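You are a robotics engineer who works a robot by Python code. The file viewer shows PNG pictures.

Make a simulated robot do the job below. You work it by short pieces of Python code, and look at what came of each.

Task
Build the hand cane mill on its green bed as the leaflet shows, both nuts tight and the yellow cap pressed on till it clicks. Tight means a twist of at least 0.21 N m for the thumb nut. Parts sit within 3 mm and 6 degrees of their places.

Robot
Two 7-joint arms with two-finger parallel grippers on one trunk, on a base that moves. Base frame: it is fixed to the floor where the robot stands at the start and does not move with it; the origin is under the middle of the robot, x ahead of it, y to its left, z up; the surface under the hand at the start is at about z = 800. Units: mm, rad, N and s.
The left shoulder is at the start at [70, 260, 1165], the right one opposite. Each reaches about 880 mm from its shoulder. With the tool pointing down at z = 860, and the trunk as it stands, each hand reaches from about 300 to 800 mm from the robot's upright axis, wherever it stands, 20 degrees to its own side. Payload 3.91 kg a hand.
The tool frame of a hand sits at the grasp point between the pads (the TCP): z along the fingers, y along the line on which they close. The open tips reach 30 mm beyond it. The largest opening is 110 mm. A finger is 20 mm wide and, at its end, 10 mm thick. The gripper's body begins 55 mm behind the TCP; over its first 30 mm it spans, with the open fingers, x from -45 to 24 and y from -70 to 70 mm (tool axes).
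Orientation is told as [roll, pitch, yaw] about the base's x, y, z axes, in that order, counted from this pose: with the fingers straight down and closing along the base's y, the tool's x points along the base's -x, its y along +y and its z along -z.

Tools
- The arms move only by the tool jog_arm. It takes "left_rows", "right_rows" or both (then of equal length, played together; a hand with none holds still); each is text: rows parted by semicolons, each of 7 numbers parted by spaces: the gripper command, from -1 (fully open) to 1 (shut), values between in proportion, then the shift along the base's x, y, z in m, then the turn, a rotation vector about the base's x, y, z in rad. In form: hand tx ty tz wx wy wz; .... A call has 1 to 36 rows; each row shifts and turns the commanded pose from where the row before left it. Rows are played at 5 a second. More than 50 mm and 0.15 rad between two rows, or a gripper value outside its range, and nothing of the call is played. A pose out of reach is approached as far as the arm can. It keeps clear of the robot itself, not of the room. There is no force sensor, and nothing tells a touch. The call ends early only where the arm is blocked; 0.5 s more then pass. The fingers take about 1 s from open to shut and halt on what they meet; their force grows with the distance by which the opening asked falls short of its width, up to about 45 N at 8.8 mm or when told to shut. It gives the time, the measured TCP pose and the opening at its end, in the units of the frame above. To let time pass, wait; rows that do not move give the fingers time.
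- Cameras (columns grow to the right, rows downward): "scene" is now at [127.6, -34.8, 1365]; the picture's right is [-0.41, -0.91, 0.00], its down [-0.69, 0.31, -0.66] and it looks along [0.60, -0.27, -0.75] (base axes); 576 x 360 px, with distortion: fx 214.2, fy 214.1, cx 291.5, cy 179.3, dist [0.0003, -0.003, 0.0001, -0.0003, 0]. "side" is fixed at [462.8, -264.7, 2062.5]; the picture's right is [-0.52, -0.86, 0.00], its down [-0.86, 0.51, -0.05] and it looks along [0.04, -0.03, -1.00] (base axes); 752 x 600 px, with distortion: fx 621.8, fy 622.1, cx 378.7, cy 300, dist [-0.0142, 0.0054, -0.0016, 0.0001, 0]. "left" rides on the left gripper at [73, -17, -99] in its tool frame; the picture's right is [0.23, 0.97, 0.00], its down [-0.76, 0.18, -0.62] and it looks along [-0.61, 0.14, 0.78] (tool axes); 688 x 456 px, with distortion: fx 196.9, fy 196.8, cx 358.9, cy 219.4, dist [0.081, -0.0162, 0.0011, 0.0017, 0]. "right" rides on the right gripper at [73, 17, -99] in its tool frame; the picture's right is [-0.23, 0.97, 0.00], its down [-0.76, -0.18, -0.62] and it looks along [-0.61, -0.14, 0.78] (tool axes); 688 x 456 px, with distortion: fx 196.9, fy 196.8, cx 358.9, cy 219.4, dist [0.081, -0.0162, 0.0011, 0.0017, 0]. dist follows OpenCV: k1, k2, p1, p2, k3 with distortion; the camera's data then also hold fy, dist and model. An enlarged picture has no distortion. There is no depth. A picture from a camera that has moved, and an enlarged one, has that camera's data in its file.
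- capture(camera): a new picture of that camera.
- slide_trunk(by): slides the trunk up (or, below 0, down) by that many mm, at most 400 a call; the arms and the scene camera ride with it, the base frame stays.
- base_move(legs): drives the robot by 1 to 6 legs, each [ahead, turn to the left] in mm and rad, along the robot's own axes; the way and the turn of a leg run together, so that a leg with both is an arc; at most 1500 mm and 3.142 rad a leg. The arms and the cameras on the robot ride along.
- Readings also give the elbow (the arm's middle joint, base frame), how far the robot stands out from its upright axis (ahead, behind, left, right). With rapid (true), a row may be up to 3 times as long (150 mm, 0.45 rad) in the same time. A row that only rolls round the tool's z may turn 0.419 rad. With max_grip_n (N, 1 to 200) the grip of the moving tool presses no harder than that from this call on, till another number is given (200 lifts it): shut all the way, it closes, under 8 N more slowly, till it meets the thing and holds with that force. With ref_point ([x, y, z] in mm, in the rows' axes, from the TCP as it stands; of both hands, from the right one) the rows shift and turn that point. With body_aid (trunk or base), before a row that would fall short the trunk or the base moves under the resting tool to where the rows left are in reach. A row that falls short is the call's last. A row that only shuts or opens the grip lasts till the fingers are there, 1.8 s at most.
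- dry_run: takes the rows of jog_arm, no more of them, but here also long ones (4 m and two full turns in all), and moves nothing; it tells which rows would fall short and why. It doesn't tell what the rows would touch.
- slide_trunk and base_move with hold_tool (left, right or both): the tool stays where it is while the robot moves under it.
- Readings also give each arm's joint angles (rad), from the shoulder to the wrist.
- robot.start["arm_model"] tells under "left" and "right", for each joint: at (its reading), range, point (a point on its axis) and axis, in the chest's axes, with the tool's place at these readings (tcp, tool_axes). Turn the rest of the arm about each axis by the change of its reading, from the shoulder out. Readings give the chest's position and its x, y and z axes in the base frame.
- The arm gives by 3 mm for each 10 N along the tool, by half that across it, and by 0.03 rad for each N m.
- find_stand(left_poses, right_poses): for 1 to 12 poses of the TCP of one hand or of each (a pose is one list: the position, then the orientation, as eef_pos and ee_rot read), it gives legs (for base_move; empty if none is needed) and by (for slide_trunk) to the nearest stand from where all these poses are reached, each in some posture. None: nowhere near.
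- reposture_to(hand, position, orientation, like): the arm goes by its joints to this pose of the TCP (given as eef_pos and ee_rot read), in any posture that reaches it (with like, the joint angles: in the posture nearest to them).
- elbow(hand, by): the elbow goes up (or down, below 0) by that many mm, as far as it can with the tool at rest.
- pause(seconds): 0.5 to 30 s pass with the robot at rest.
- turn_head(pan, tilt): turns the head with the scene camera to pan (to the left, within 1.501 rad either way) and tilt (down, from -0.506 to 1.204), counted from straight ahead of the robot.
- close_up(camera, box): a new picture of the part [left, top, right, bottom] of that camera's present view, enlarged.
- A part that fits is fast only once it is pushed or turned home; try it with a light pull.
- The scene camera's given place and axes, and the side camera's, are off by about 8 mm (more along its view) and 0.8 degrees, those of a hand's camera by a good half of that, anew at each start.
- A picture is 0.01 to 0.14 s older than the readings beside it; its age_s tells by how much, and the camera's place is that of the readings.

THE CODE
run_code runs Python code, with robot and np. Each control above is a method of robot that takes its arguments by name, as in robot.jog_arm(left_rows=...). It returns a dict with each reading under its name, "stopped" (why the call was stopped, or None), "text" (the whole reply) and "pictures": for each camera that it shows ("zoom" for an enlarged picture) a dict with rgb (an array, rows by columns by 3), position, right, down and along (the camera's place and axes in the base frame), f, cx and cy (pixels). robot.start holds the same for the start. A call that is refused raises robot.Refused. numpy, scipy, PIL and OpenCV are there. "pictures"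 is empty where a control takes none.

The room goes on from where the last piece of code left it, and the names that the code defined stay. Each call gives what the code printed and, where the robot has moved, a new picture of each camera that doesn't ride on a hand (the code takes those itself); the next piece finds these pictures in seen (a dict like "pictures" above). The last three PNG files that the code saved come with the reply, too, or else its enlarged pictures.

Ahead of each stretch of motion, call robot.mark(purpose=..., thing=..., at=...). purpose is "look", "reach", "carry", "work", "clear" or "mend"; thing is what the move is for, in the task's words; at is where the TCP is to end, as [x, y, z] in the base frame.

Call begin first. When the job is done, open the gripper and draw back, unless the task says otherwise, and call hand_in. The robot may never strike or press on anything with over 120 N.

Request:
begin()

```text
The code runs in /workdir/runs/start0.
clock: 0.0
left_eef_pos: [452.9, 357.3, 1136.9]
left_ee_rot: [-0.001, 0.0, 0.0]
left_opening: 110.0
left_joint angles: [-0.492, 2.459, 0.71, 1.946, -1.244, 0.693, 2.594]
left_elbow: [235.3, 482.6, 1423.4]
right_eef_pos: [377.6, -509.8, 1179.1]
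right_ee_rot: [-0.001, -0.001, -0.002]
right_opening: 109.6
right_joint angles: [-0.089, 2.37, 0.206, 1.855, -1.363, 0.777, 2.065]
right_elbow: [123.6, -519.2, 1434.9]
trunk travel left (down, up): [-675.0, 265.0]
robot x, y, heading: [1.1, -0.9, 0.0]
stands out: [507.0, 284.0, 565.0, 600.0]
chest position: [0.2, 0.2, 1164.4]
chest axes: [[1.0, 0.0, -0.0001], [0.0, 1.0, 0.0001], [0.0001, -0.0001, 1.0]]
head pan, tilt: [-0.422, 0.855]
at 0 s; pictures: scene, side
```

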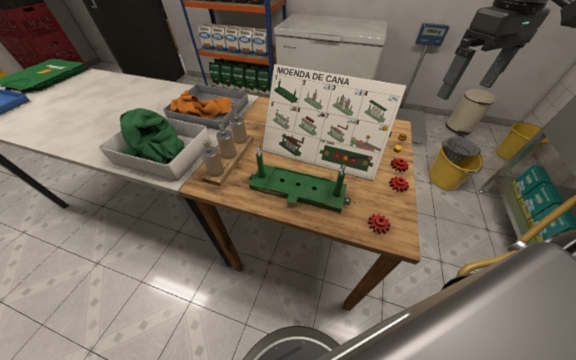

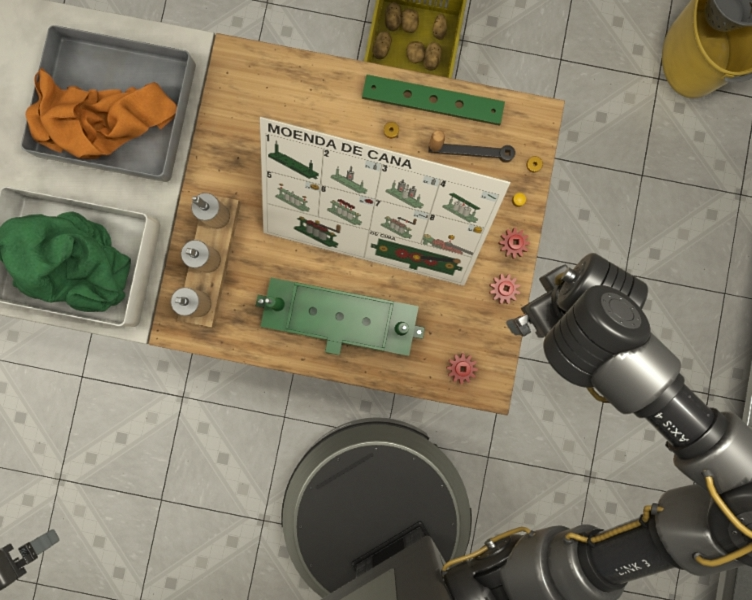

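```python
from PIL import Image
import os, json
print(os.getcwd())
print(robot.start.keys())
for k,v in robot.start.items():
    if k not in ('pictures',): print(k, v)
for k,v in robot.start['pictures'].items():
    print(k,{a:b for a,b in v.items() if a!='rgb'})
def save(r,name,key='zoom'):
    Image.fromarray(r['pictures'][key]['rgb']).save(name)
r=robot.close_up(camera='scene',box=[255,55,415,185]); save(r,'a.png'); print({a:b for a,b in r['pictures']['zoom'].items() if a!='rgb'}, r['pictures']['zoom']['rgb'].shape)
r=robot.close_up(camera='side',box=[250,105,520,295]); save(r,'b.png')
```

```text
/workdir/runs/start0
dict_keys(['stopped', 'text', 'clock', 'left_eef_pos', 'left_ee_rot', 'left_opening', 'left_joint angles', 'left_elbow', 'right_eef_pos', 'right_ee_rot', 'right_opening', 'right_joint angles', 'right_elbow', 'trunk travel left (down, up)', 'robot x, y, heading', 'stands out', 'chest position', 'chest axes', 'head pan, tilt', 'pictures', 'arm_model'])
stopped None
text clock: 0.0
left_eef_pos: [452.9, 357.3, 1136.9]
left_ee_rot: [-0.001, 0.0, 0.0]
left_opening: 110.0
left_joint angles: [-0.492, 2.459, 0.71, 1.946, -1.244, 0.693, 2.594]
left_elbow: [235.3, 482.6, 1423.4]
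right_eef_pos: [377.6, -509.8, 1179.1]
right_ee_rot: [-0.001, -0.001, -0.002]
right_opening: 109.6
right_joint angles: [-0.089, 2.37, 0.206, 1.855, -1.363, 0.777, 2.065]
right_elbow: [123.6, -519.2, 1434.9]
trunk travel left (down, up): [-675.0, 265.0]
robot x, y, heading: [1.1, -0.9, 0.0]
stands out: [507.0, 284.0, 565.0, 600.0]
chest position: [0.2, 0.2, 1164.4]
chest axes: [[1.0, 0.0, -0.0001], [0.0, 1.0, 0.0001], [0.0001, -0.0001, 1.0]]
head pan, tilt: [-0.422, 0.855]
clock 0.0
left_eef_pos [452.9, 357.3, 1136.9]
left_ee_rot [-0.001, 0.0, 0.0]
left_opening 110.0
left_joint angles [-0.492, 2.459, 0.71, 1.946, -1.244, 0.693, 2.594]
left_elbow [235.3, 482.6, 1423.4]
right_eef_pos [377.6, -509.8, 1179.1]
right_ee_rot [-0.001, -0.001, -0.002]
right_opening 109.6
right_joint angles [-0.089, 2.37, 0.206, 1.855, -1.363, 0.777, 2.065]
right_elbow [123.6, -519.2, 1434.9]
trunk travel left (down, up) [-675.0, 265.0]
robot x, y, heading [1.1, -0.9, 0.0]
stands out [507.0, 284.0, 565.0, 600.0]
chest position [0.2, 0.2, 1164.4]
chest axes [[1.0, 0.0, -0.0001], [0.0, 1.0, 0.0001], [0.0001, -0.0001, 1.0]]
head pan, tilt [-0.422, 0.855]
arm_model {'left': {'at': [-0.49166, 2.45987, 0.7107, 1.94552, -1.24494, 0.69272, 2.59356], 'range': [[-1.15192, 2.96706], [-0.40143, 2.56563], [-2.56563, 2.56563], [0.03491, 2.51327], [-1.46608, 1.46608], [-2.00713, 2.00713], [-3.00197, 3.00197]], 'point': [[69.9, 187.8, 0.1], [69.9, 260.2, 0.1], [111.5, 331.7, 77.8], [235.3, 483.0, 259.2], [410.7, 332.5, 222.0], [453.0, 358.3, 162.3], [453.0, 358.3, 107.3]], 'axis': [[0.0, -1.0, 0.0001], [0.8816, 0.0, -0.4719], [-0.3665, -0.6302, -0.6845], [0.3498, 0.5885, -0.729], [-0.6566, -0.4011, -0.6388], [-0.5211, 0.8535, -0.0002], [-0.0004, 0.0, 1.0]], 'slides': [False, False, False, False, False, False, False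], 'tcp': [453.0, 358.3, -27.7], 'tool_axes': [[-1.0, -0.0002, -0.0004], [-0.0002, 1.0, 0.0], [0.0004, 0.0, -1.0]]}, 'right': {'at': [-0.08814, 2.37051, 0.20647, 1.85476, -1.3638, 0.77737, 2.06403], 'range': [[-1.15192, 2.96706], [-0.40143, 2.56563], [-2.56563, 2.56563], [0.03491, 2.51327], [-1.46608, 1.46608], [-2.00713, 2.00713], [-3.00197, 3.00197]], 'point': [[69.9, -187.7, 0.1], [69.9, -260.1, 0.1], [77.0, -339.2, 81.2], [124.4, -519.2, 272.2], [350.7, -460.6, 260.0], [376.5, -508.5, 204.7], [376.5, -508.5, 149.7]], 'axis': [[0.0, -1.0, 0.0001], [-0.9961, 0.0, 0.088], [0.0631, -0.6969, 0.7144], [-0.1441, 0.702, 0.6975], [0.3373, -0.6278, 0.7015], [0.8808, 0.4735, 0.0002], [0.0002, 0.0, -1.0]], 'slides': [False, False, False, False, False, False, False], 'tcp': [376.5, -508.5, 14.7], 'tool_axes': [[-1.0, 0.0, -0.0002], [0.0, 1.0, 0.0], [0.0002, 0.0, -1.0]]}}
scene {'position': array([ 127.6,  -34.8, 1365. ]), 'right': array([-0.4092, -0.9124,  0.    ]), 'down': array([-0.6882,  0.3087, -0.6566]), 'along': array([ 0.5991, -0.2687, -0.7542]), 'f': 214.2, 'cx': 291.5, 'cy': 179.3, 'fy': 214.1, 'dist': array([ 0.0003, -0.003 ,  0.0001, -0.0003,  0.    ]), 'model': 'radial', 'age_s': 0.051}
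right {'position': array([ 302.6, -491.6, 1278.6]), 'right': array([2.258e-01, 9.741e-01, 5.000e-04]), 'down': array([ 0.7613, -0.1768,  0.6239]), 'along': array([ 0.6078, -0.1406, -0.7816]), 'f': 196.9, 'cx': 358.9, 'cy': 219.4, 'fy': 196.8, 'dist': array([ 0.081 , -0.0162,  0.0011,  0.0017,  0.    ]), 'model': 'radial', 'age_s': 0.025}
left {'position': array([ 379.9,  342.5, 1236.8]), 'right': array([-2.262e-01,  9.741e-01, -5.000e-04]), 'down': array([0.7613, 0.1771, 0.6238]), 'along': array([ 0.6077,  0.1407, -0.7816]), 'f': 196.9, 'cx': 358.9, 'cy': 219.4, 'fy': 196.8, 'dist': array([ 0.081 , -0.0162,  0.0011,  0.0017,  0.    ]), 'model': 'radial', 'age_s': 0.051}
side {'position': array([ 462.8, -264.7, 2062.5]), 'right': array([-0.5152, -0.8571,  0.    ]), 'down': array([-0.856 ,  0.5145, -0.0507]), 'along': array([ 0.0434, -0.0261, -0.9987]), 'f': 621.8, 'cx': 378.7, 'cy': 300.0, 'fy': 622.1, 'dist': array([-0.0142,  0.0054, -0.0016,  0.0001,  0.    ]), 'model': 'radial', 'age_s': 0.022}
{'position': array([ 127.6,  -34.8, 1365. ]), 'right': array([-0.4092, -0.9124,  0.    ]), 'down': array([-0.6882,  0.3087, -0.6566]), 'along': array([ 0.5991, -0.2687, -0.7542]), 'f': 589.4, 'cx': 167.9, 'cy': 342.7, 'age_s': 0.051} (358, 576, 3)
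at 0 s; pictures: a.png, b.png
```

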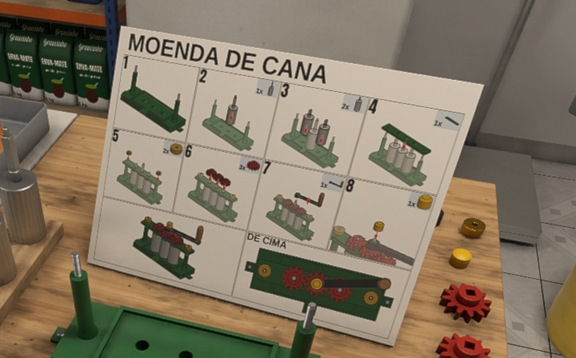

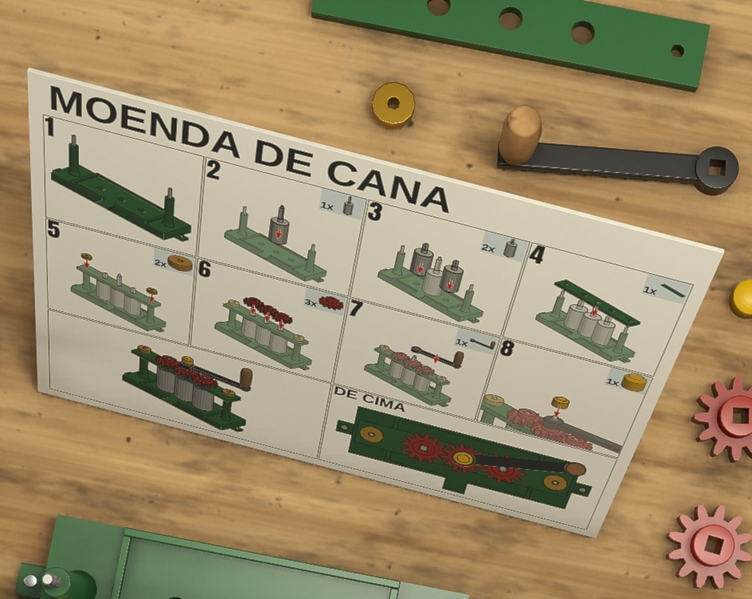

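```python
def zoom(cam,box,name=None,scale=1):
    r=robot.close_up(camera=cam,box=box); p=r['pictures']['zoom']
    if name:
        im=Image.fromarray(p['rgb'])
        if scale!=1: im=im.resize((int(im.width*scale),int(im.height*scale)),Image.LANCZOS)
        im.save(name)
    return p
zoom('side',[260,135,385,235],'a.png',1.5)
zoom('side',[375,155,500,255],'b.png',1.5)
zoom('side',[360,200,485,300],'c.png',1.5)
```

```text
at 0 s; pictures: a.png, b.png, c.png
```

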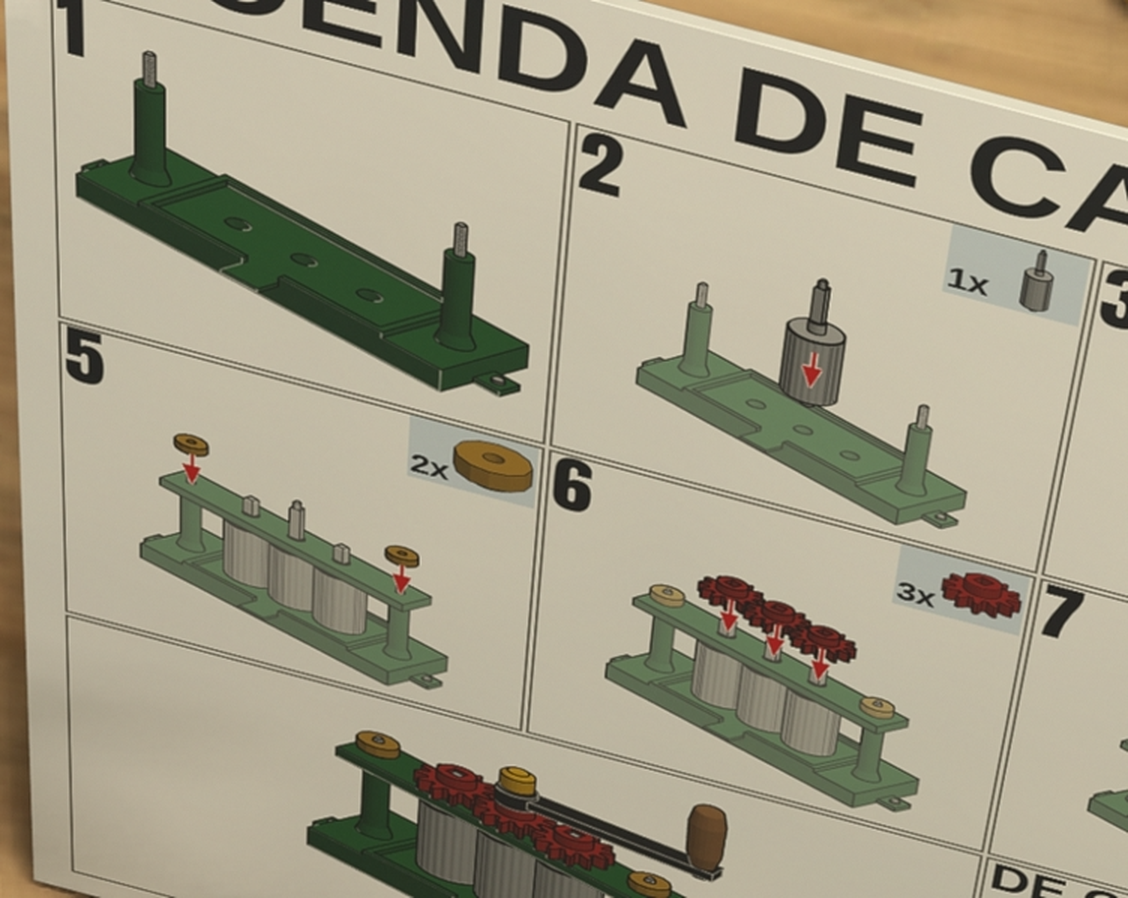

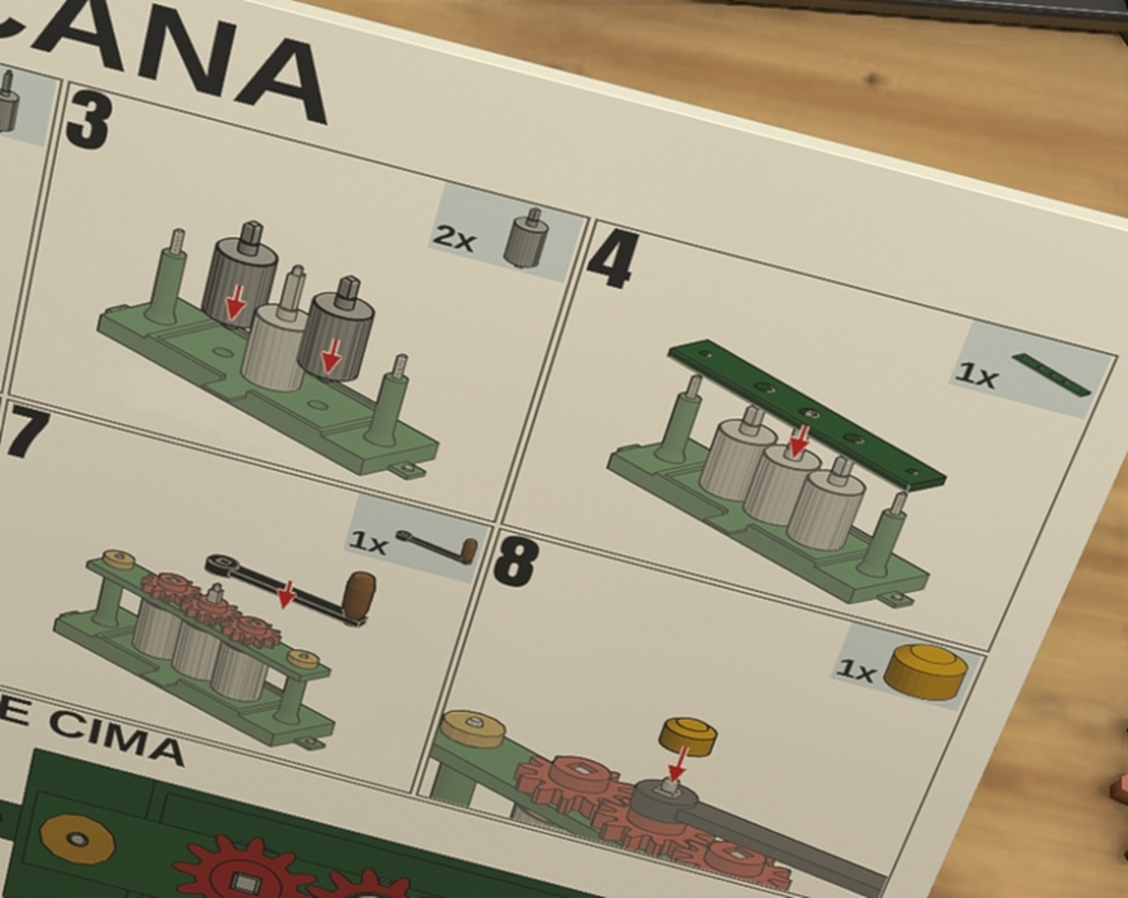

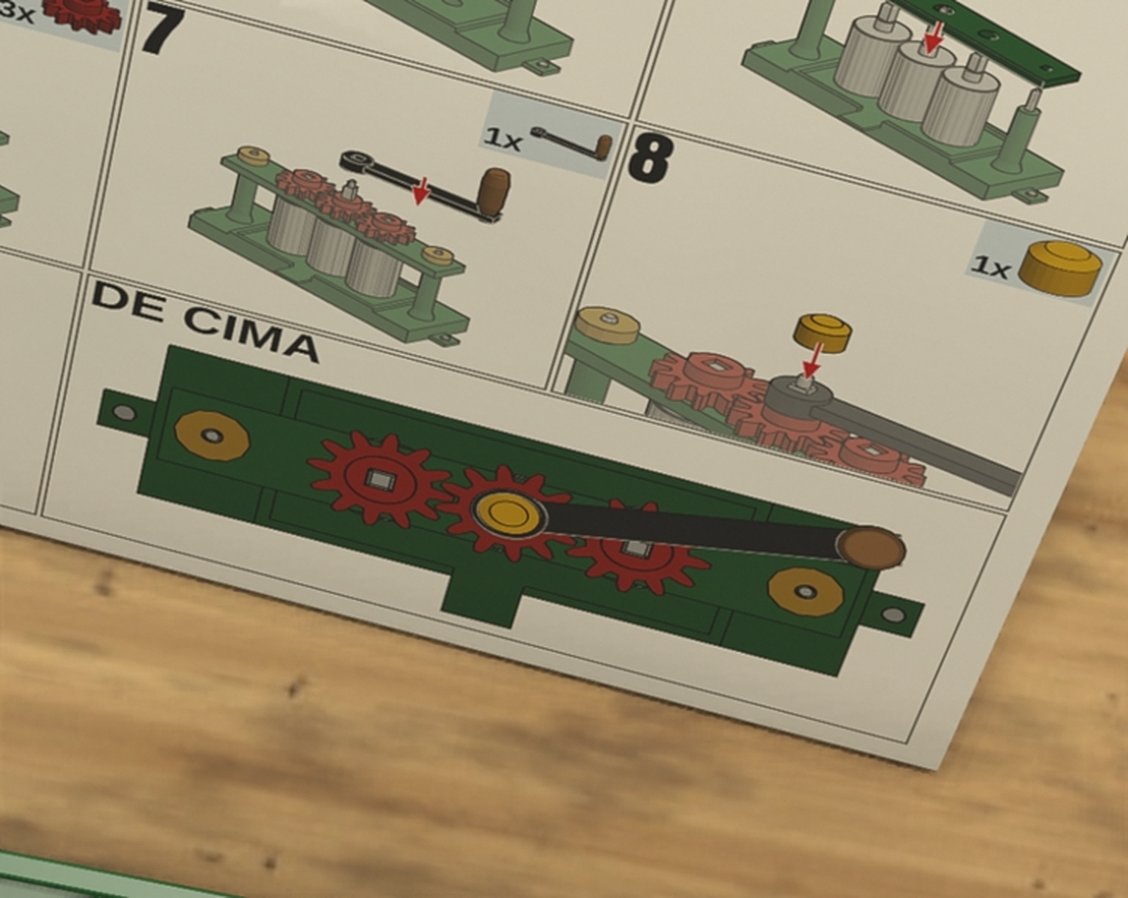

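```python
zoom('scene',[262,72,358,132],'a.png',2)
zoom('scene',[312,80,408,140],'b.png',2)
zoom('scene',[262,120,390,185],'c.png',2)
```

```text
at 0 s; pictures: a.png, b.png, c.png
```

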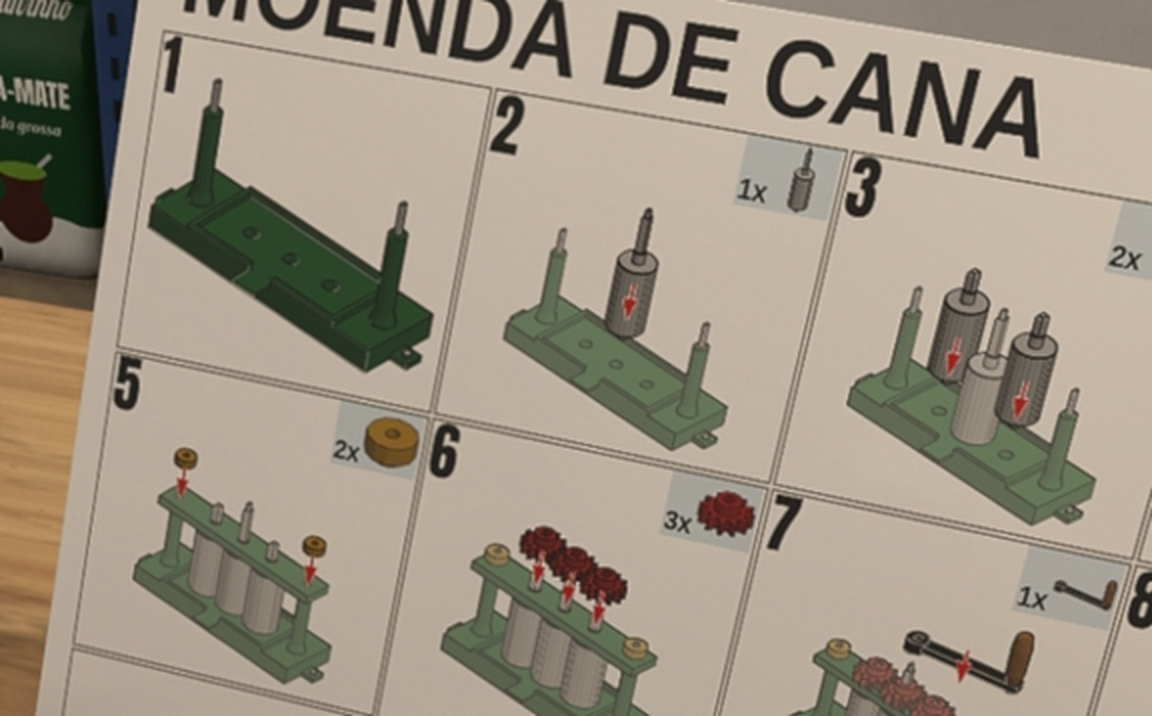

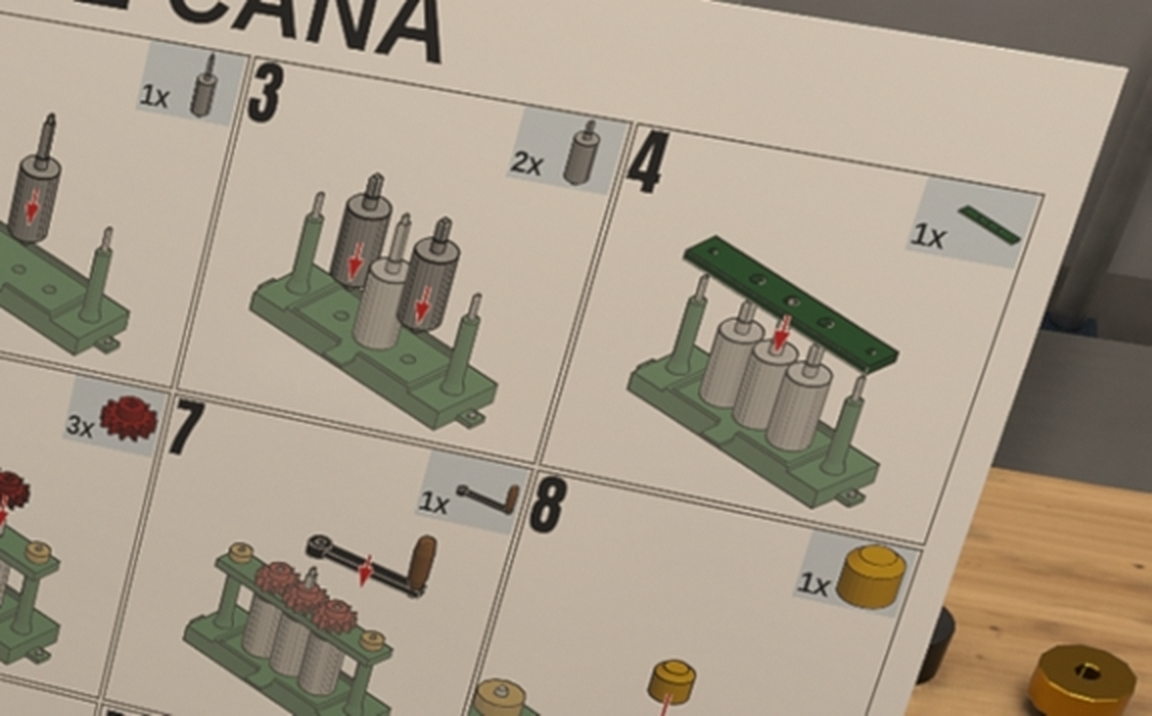

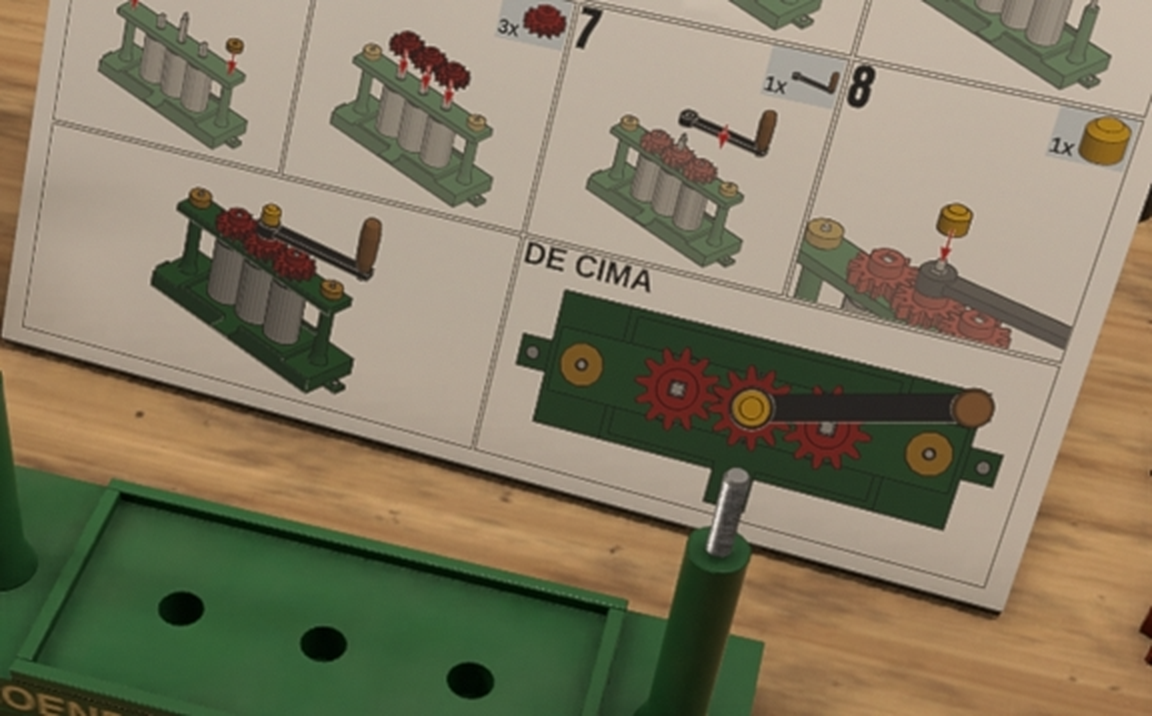

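```python
zoom('side',[140,180,280,340],'a.png',1.5)
zoom('side',[245,260,435,370],'b.png',1.5)
zoom('side',[350,60,560,220],'c.png',1.5)
```

```text
at 0 s; pictures: a.png, b.png, c.png
```

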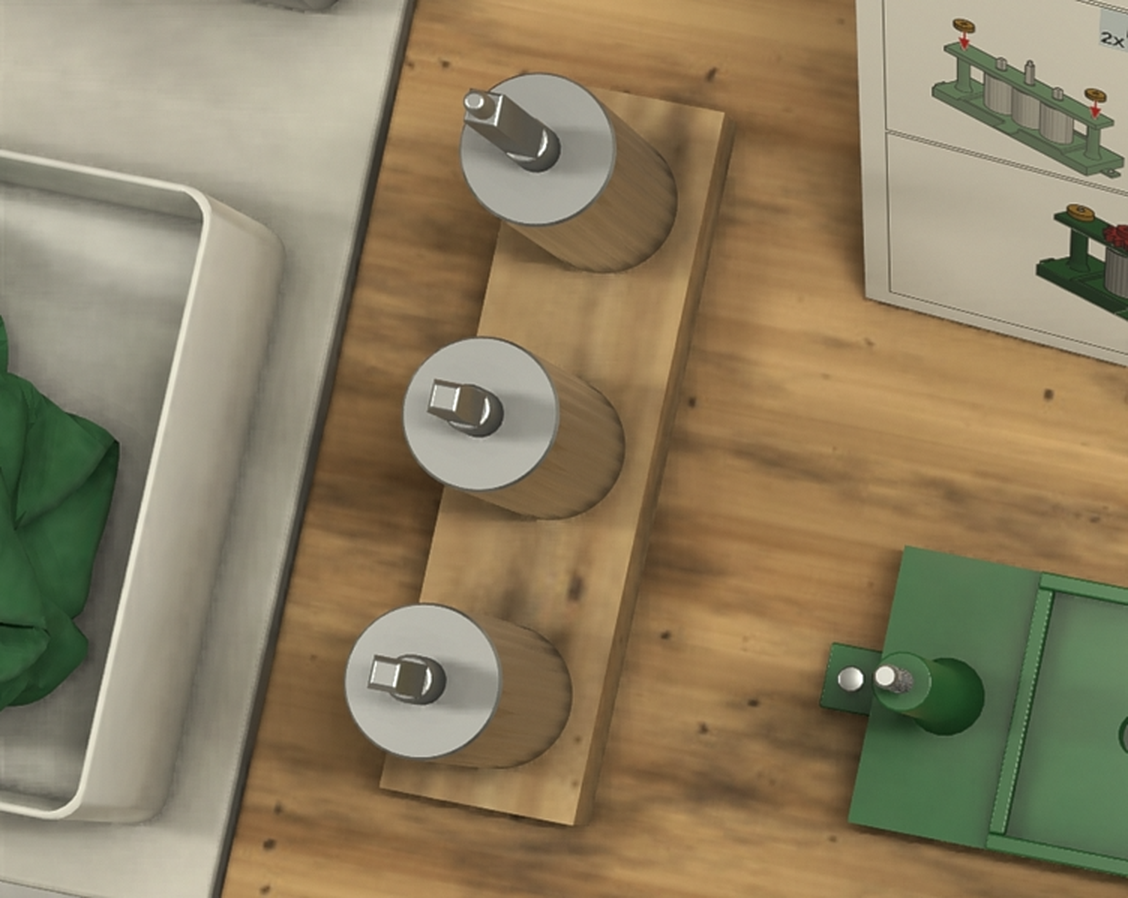

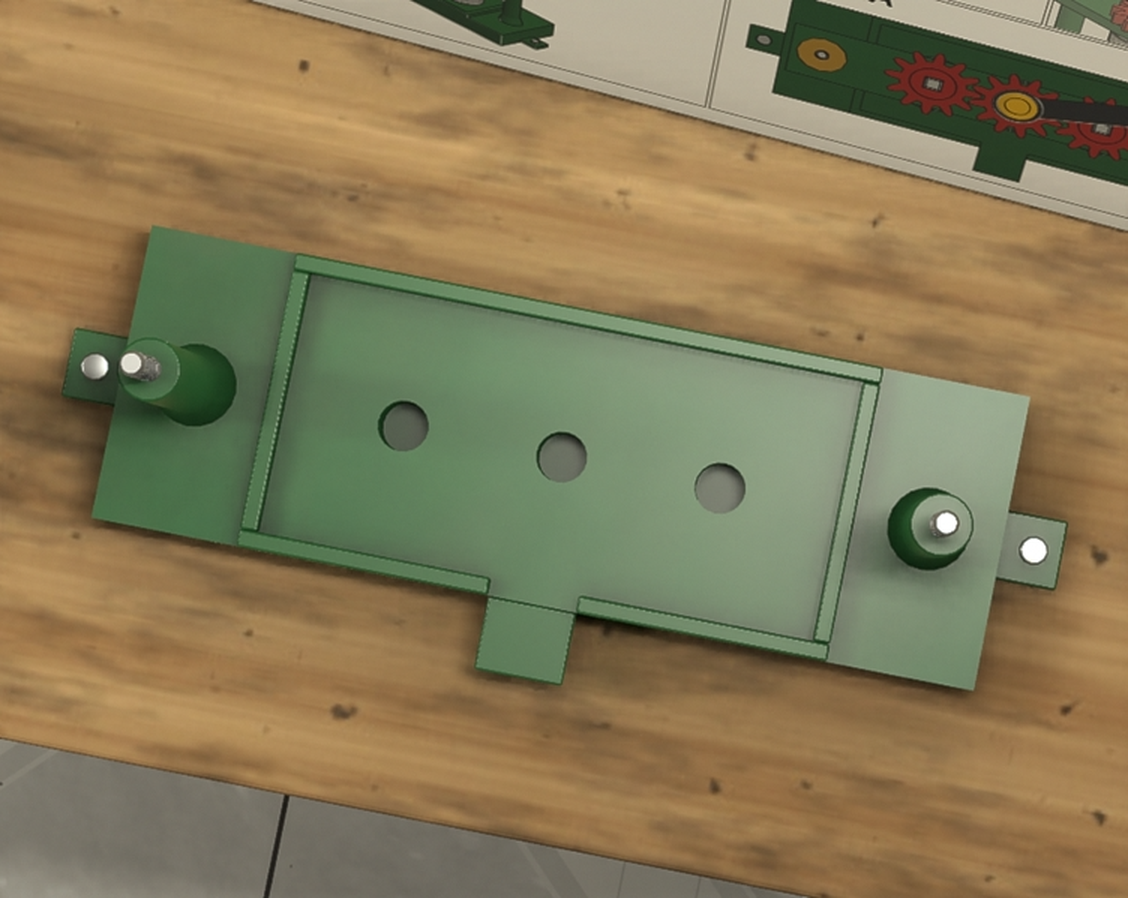

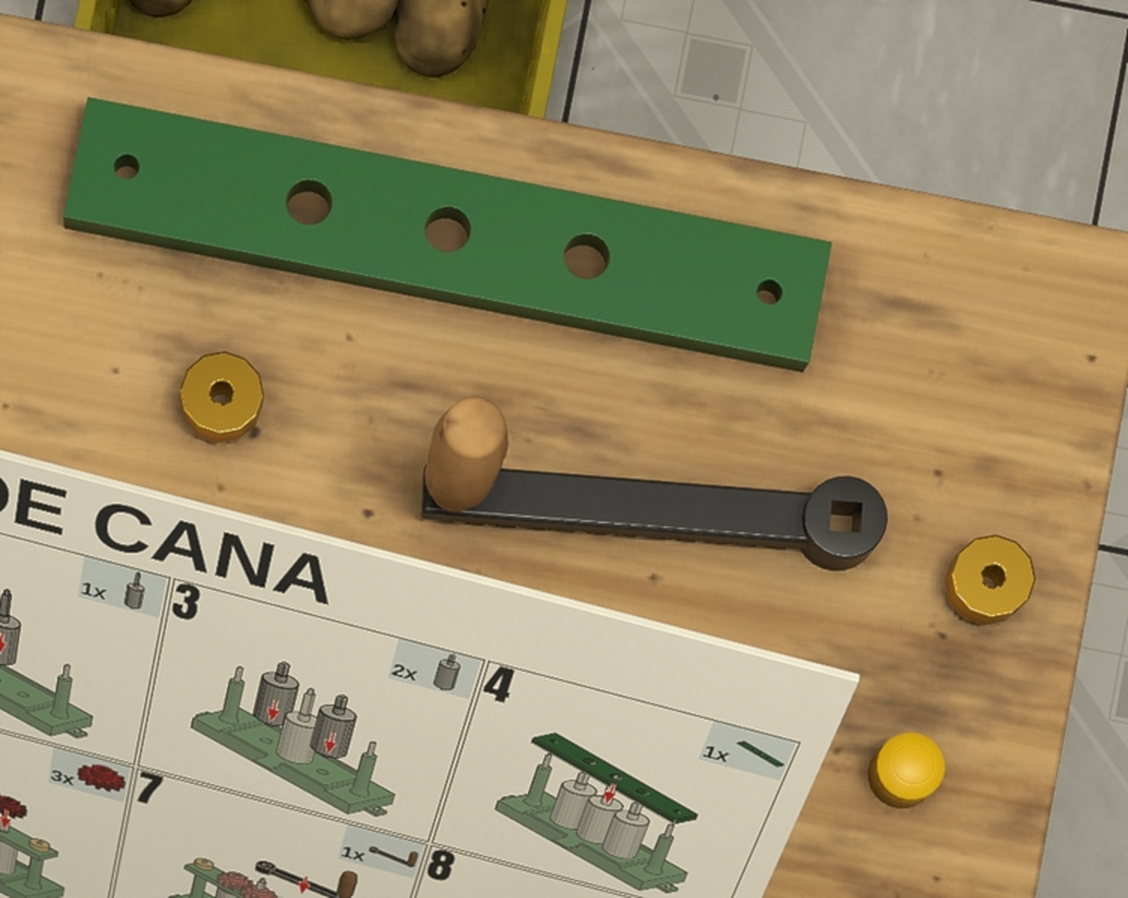

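```python
zoom('side',[430,215,560,395],'a.png',1.5)
zoom('scene',[185,105,275,195],'b.png',2)
zoom('scene',[350,120,430,245],'c.png',2)
```

```text
at 0 s; pictures: a.png, b.png, c.png
```

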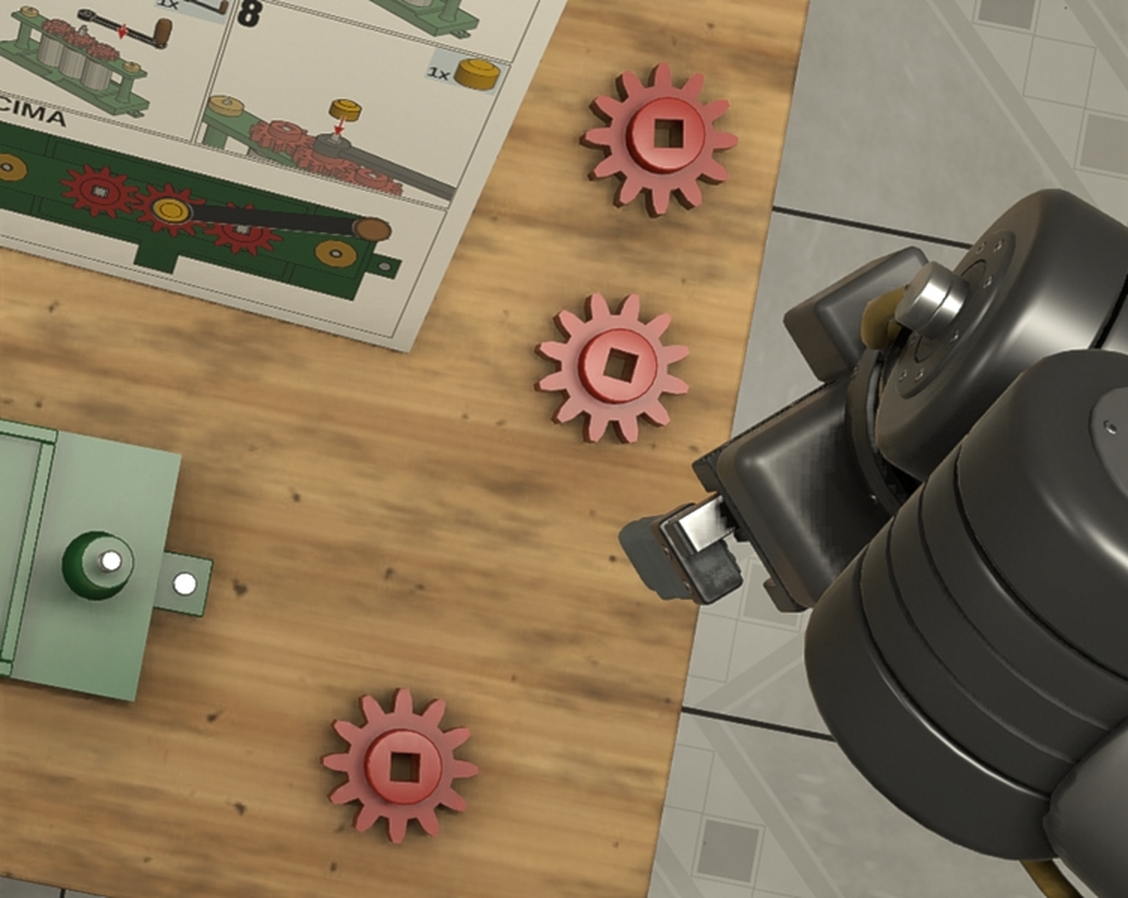

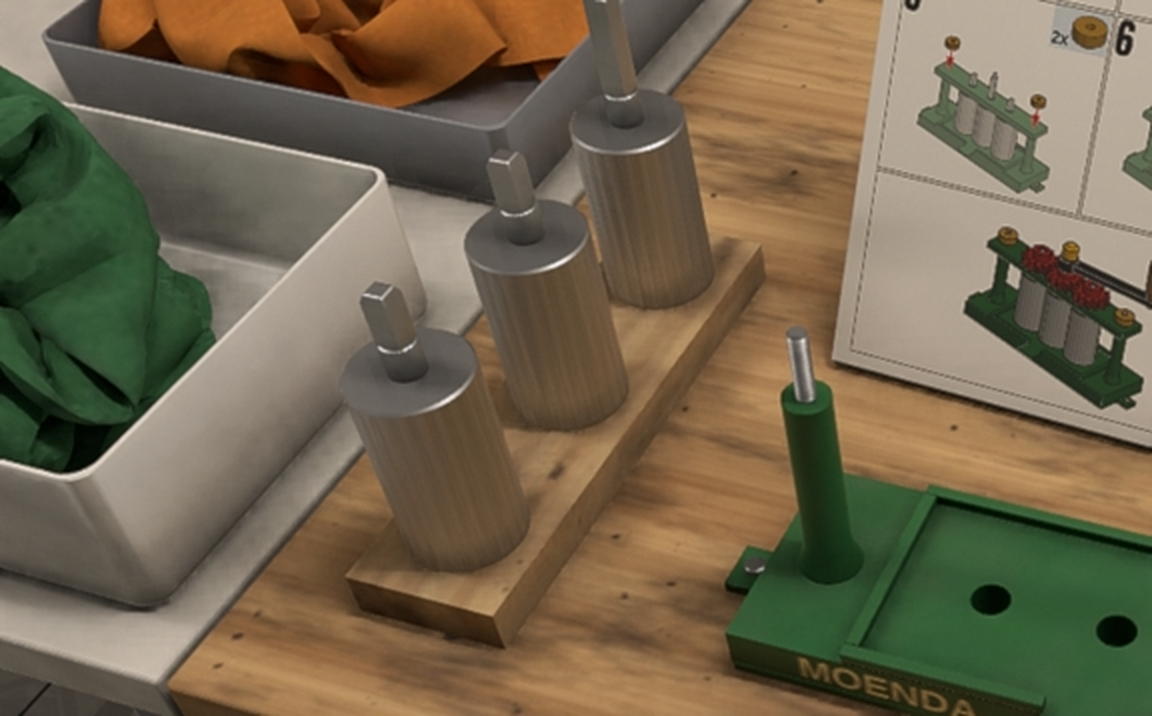

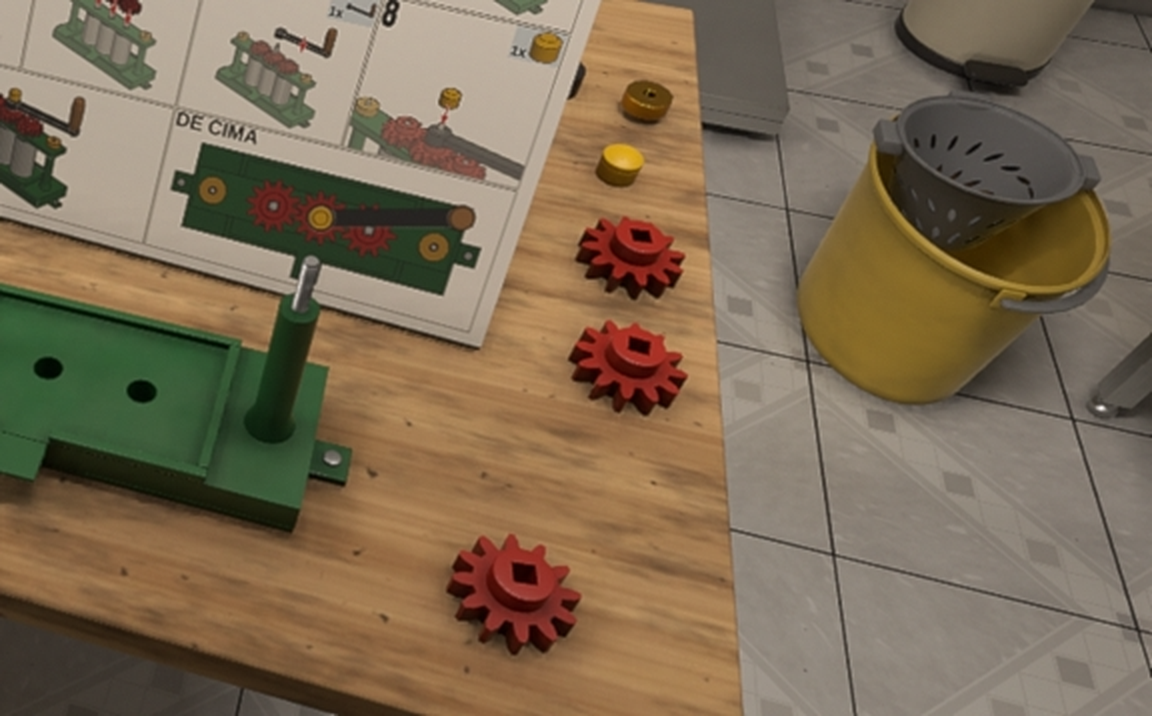

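```python
import cv2
from scipy.spatial.transform import Rotation as Rot
def cap(cam,name=None,scale=1):
    r=robot.capture(camera=cam); p=r['pictures'][cam]
    if name:
        im=Image.fromarray(p['rgb'])
        if scale!=1: im=im.resize((int(im.width*scale),int(im.height*scale)),Image.LANCZOS)
        im.save(name)
    return p
L0=cap('left','a.png',1.5); R0=cap('right','b.png',1.5)
def camR(p):
    M=np.array([p['right'],p['down'],p['along']],float).T
    u,s,vt=np.linalg.svd(M); return u@vt
def ray(p,u,v):
    if 'dist' in p and p['dist'] is not None:
        K=np.array([[p['f'],0,p['cx']],[0,p.get('fy',p['f']),p['cy']],[0,0,1]])
        xy=cv2.undistortPointsIter(np.array([[[u,v]]],float),K,np.array(p['dist'],float),None,None,(cv2.TERM_CRITERIA_COUNT|cv2.TERM_CRITERIA_EPS,100,1e-9))[0,0]
    else:
        xy=np.array([(u-p['cx'])/p['f'],(v-p['cy'])/p.get('fy',p['f'])])
    d=camR(p)@np.array([xy[0],xy[1],1.]); return np.array(p['position'],float),d/np.linalg.norm(d)
def onz(p,u,v,z):
    o,d=ray(p,u,v); return o+d*(z-o[2])/d[2]
def proj(p,X):
    X=np.atleast_2d(np.array(X,float)); c=(X-p['position'])@camR(p)
    K=np.array([[p['f'],0,p['cx']],[0,p.get('fy',p['f']),p['cy']],[0,0,1]])
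    dist=np.array(p['dist'],float) if 'dist' in p and p['dist'] is not None else np.zeros(5)
    uv,_=cv2.projectPoints(c,np.zeros(3),np.zeros(3),K,dist); return uv[:,0,:]
def tri(*rays):
    A=np.zeros((3,3));b=np.zeros(3)
    for o,d in rays:
        M=np.eye(3)-np.outer(d,d);A+=M;b+=M@o
    X=np.linalg.solve(A,b)
    return X,[float(np.linalg.norm(np.cross(X-o,d))) for o,d in rays]
np.set_printoptions(precision=2,suppress=True,linewidth=150)
import time
```

```text
at 0 s; pictures: a.png, b.png
```

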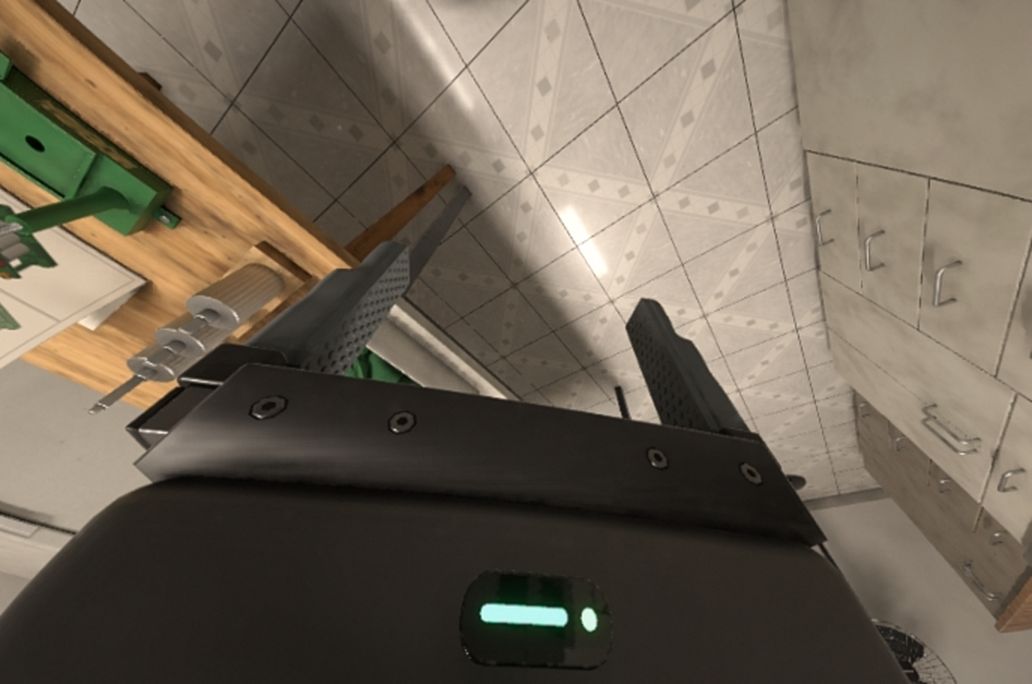

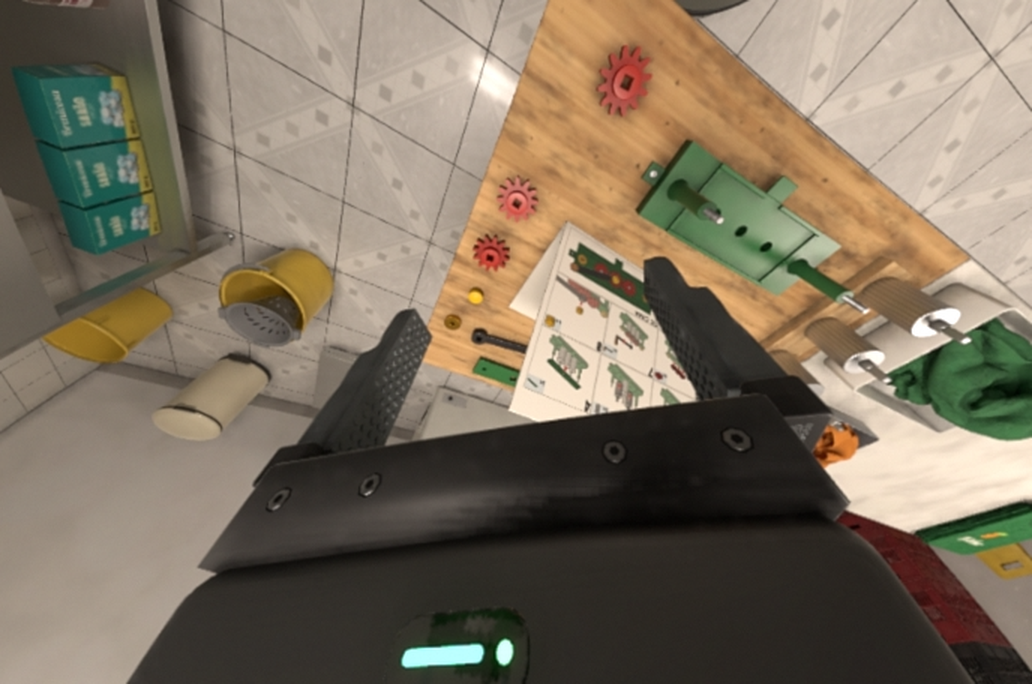

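```python
def Z(cam,box,name=None,scale=1.5):
    p=dict(zoom(cam,box))
    p['cam']=cam
    if scale!=1:
        im=Image.fromarray(p['rgb']); im=im.resize((int(round(im.width*scale)),int(round(im.height*scale))),Image.LANCZOS)
        p['rgb']=np.array(im); p['f']*=scale; p['cx']=(p['cx']+.5)*scale-.5; p['cy']=(p['cy']+.5)*scale-.5
    if name: Image.fromarray(p['rgb']).save(name)
    return p
sBed=Z('side',[245,260,435,370],None,1.5)
cBed=Z('scene',[240,140,360,215],'a.png',2)
rBed=Z('right',[410,85,590,215],'b.png',1.5)
lBed=Z('left',[0,30,130,190],'c.png',1.5)
for p in (sBed,cBed,rBed,lBed): print({a:b for a,b in p.items() if a!='rgb'},p['rgb'].shape)
```

```text
{'position': array([ 462.8, -264.7, 2062.5]), 'right': array([-0.52, -0.86,  0.  ]), 'down': array([-0.86,  0.51, -0.05]), 'along': array([ 0.04, -0.03, -1.  ]), 'f': 3687.6000000000004, 'cx': 794.0500000000001, 'cy': 360.1, 'age_s': 0.022, 'cam': 'side'} (898, 1128, 3)
{'position': array([ 127.6,  -34.8, 1365. ]), 'right': array([-0.41, -0.91,  0.  ]), 'down': array([-0.69,  0.31, -0.66]), 'along': array([ 0.6 , -0.27, -0.75]), 'f': 2046.0, 'cx': 495.1, 'cy': 376.3, 'age_s': 0.051, 'cam': 'scene'} (716, 1152, 3)
{'position': array([ 302.6, -491.6, 1278.6]), 'right': array([0.23, 0.97, 0.  ]), 'down': array([ 0.76, -0.18,  0.62]), 'along': array([ 0.61, -0.14, -0.78]), 'f': 1063.9499999999998, 'cx': -195.5, 'cy': 702.0999999999999, 'age_s': 0.025, 'cam': 'right'} (678, 1032, 3)
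{'position': array([ 379.9,  342.5, 1236.8]), 'right': array([-0.23,  0.97, -0.  ]), 'down': array([0.76, 0.18, 0.62]), 'along': array([ 0.61,  0.14, -0.78]), 'f': 885.9000000000001, 'cx': 1597.3000000000002, 'cy': 801.6999999999999, 'age_s': 0.051, 'cam': 'left'} (678, 1032, 3)
at 0 s; pictures: a.png, b.png, c.png
```

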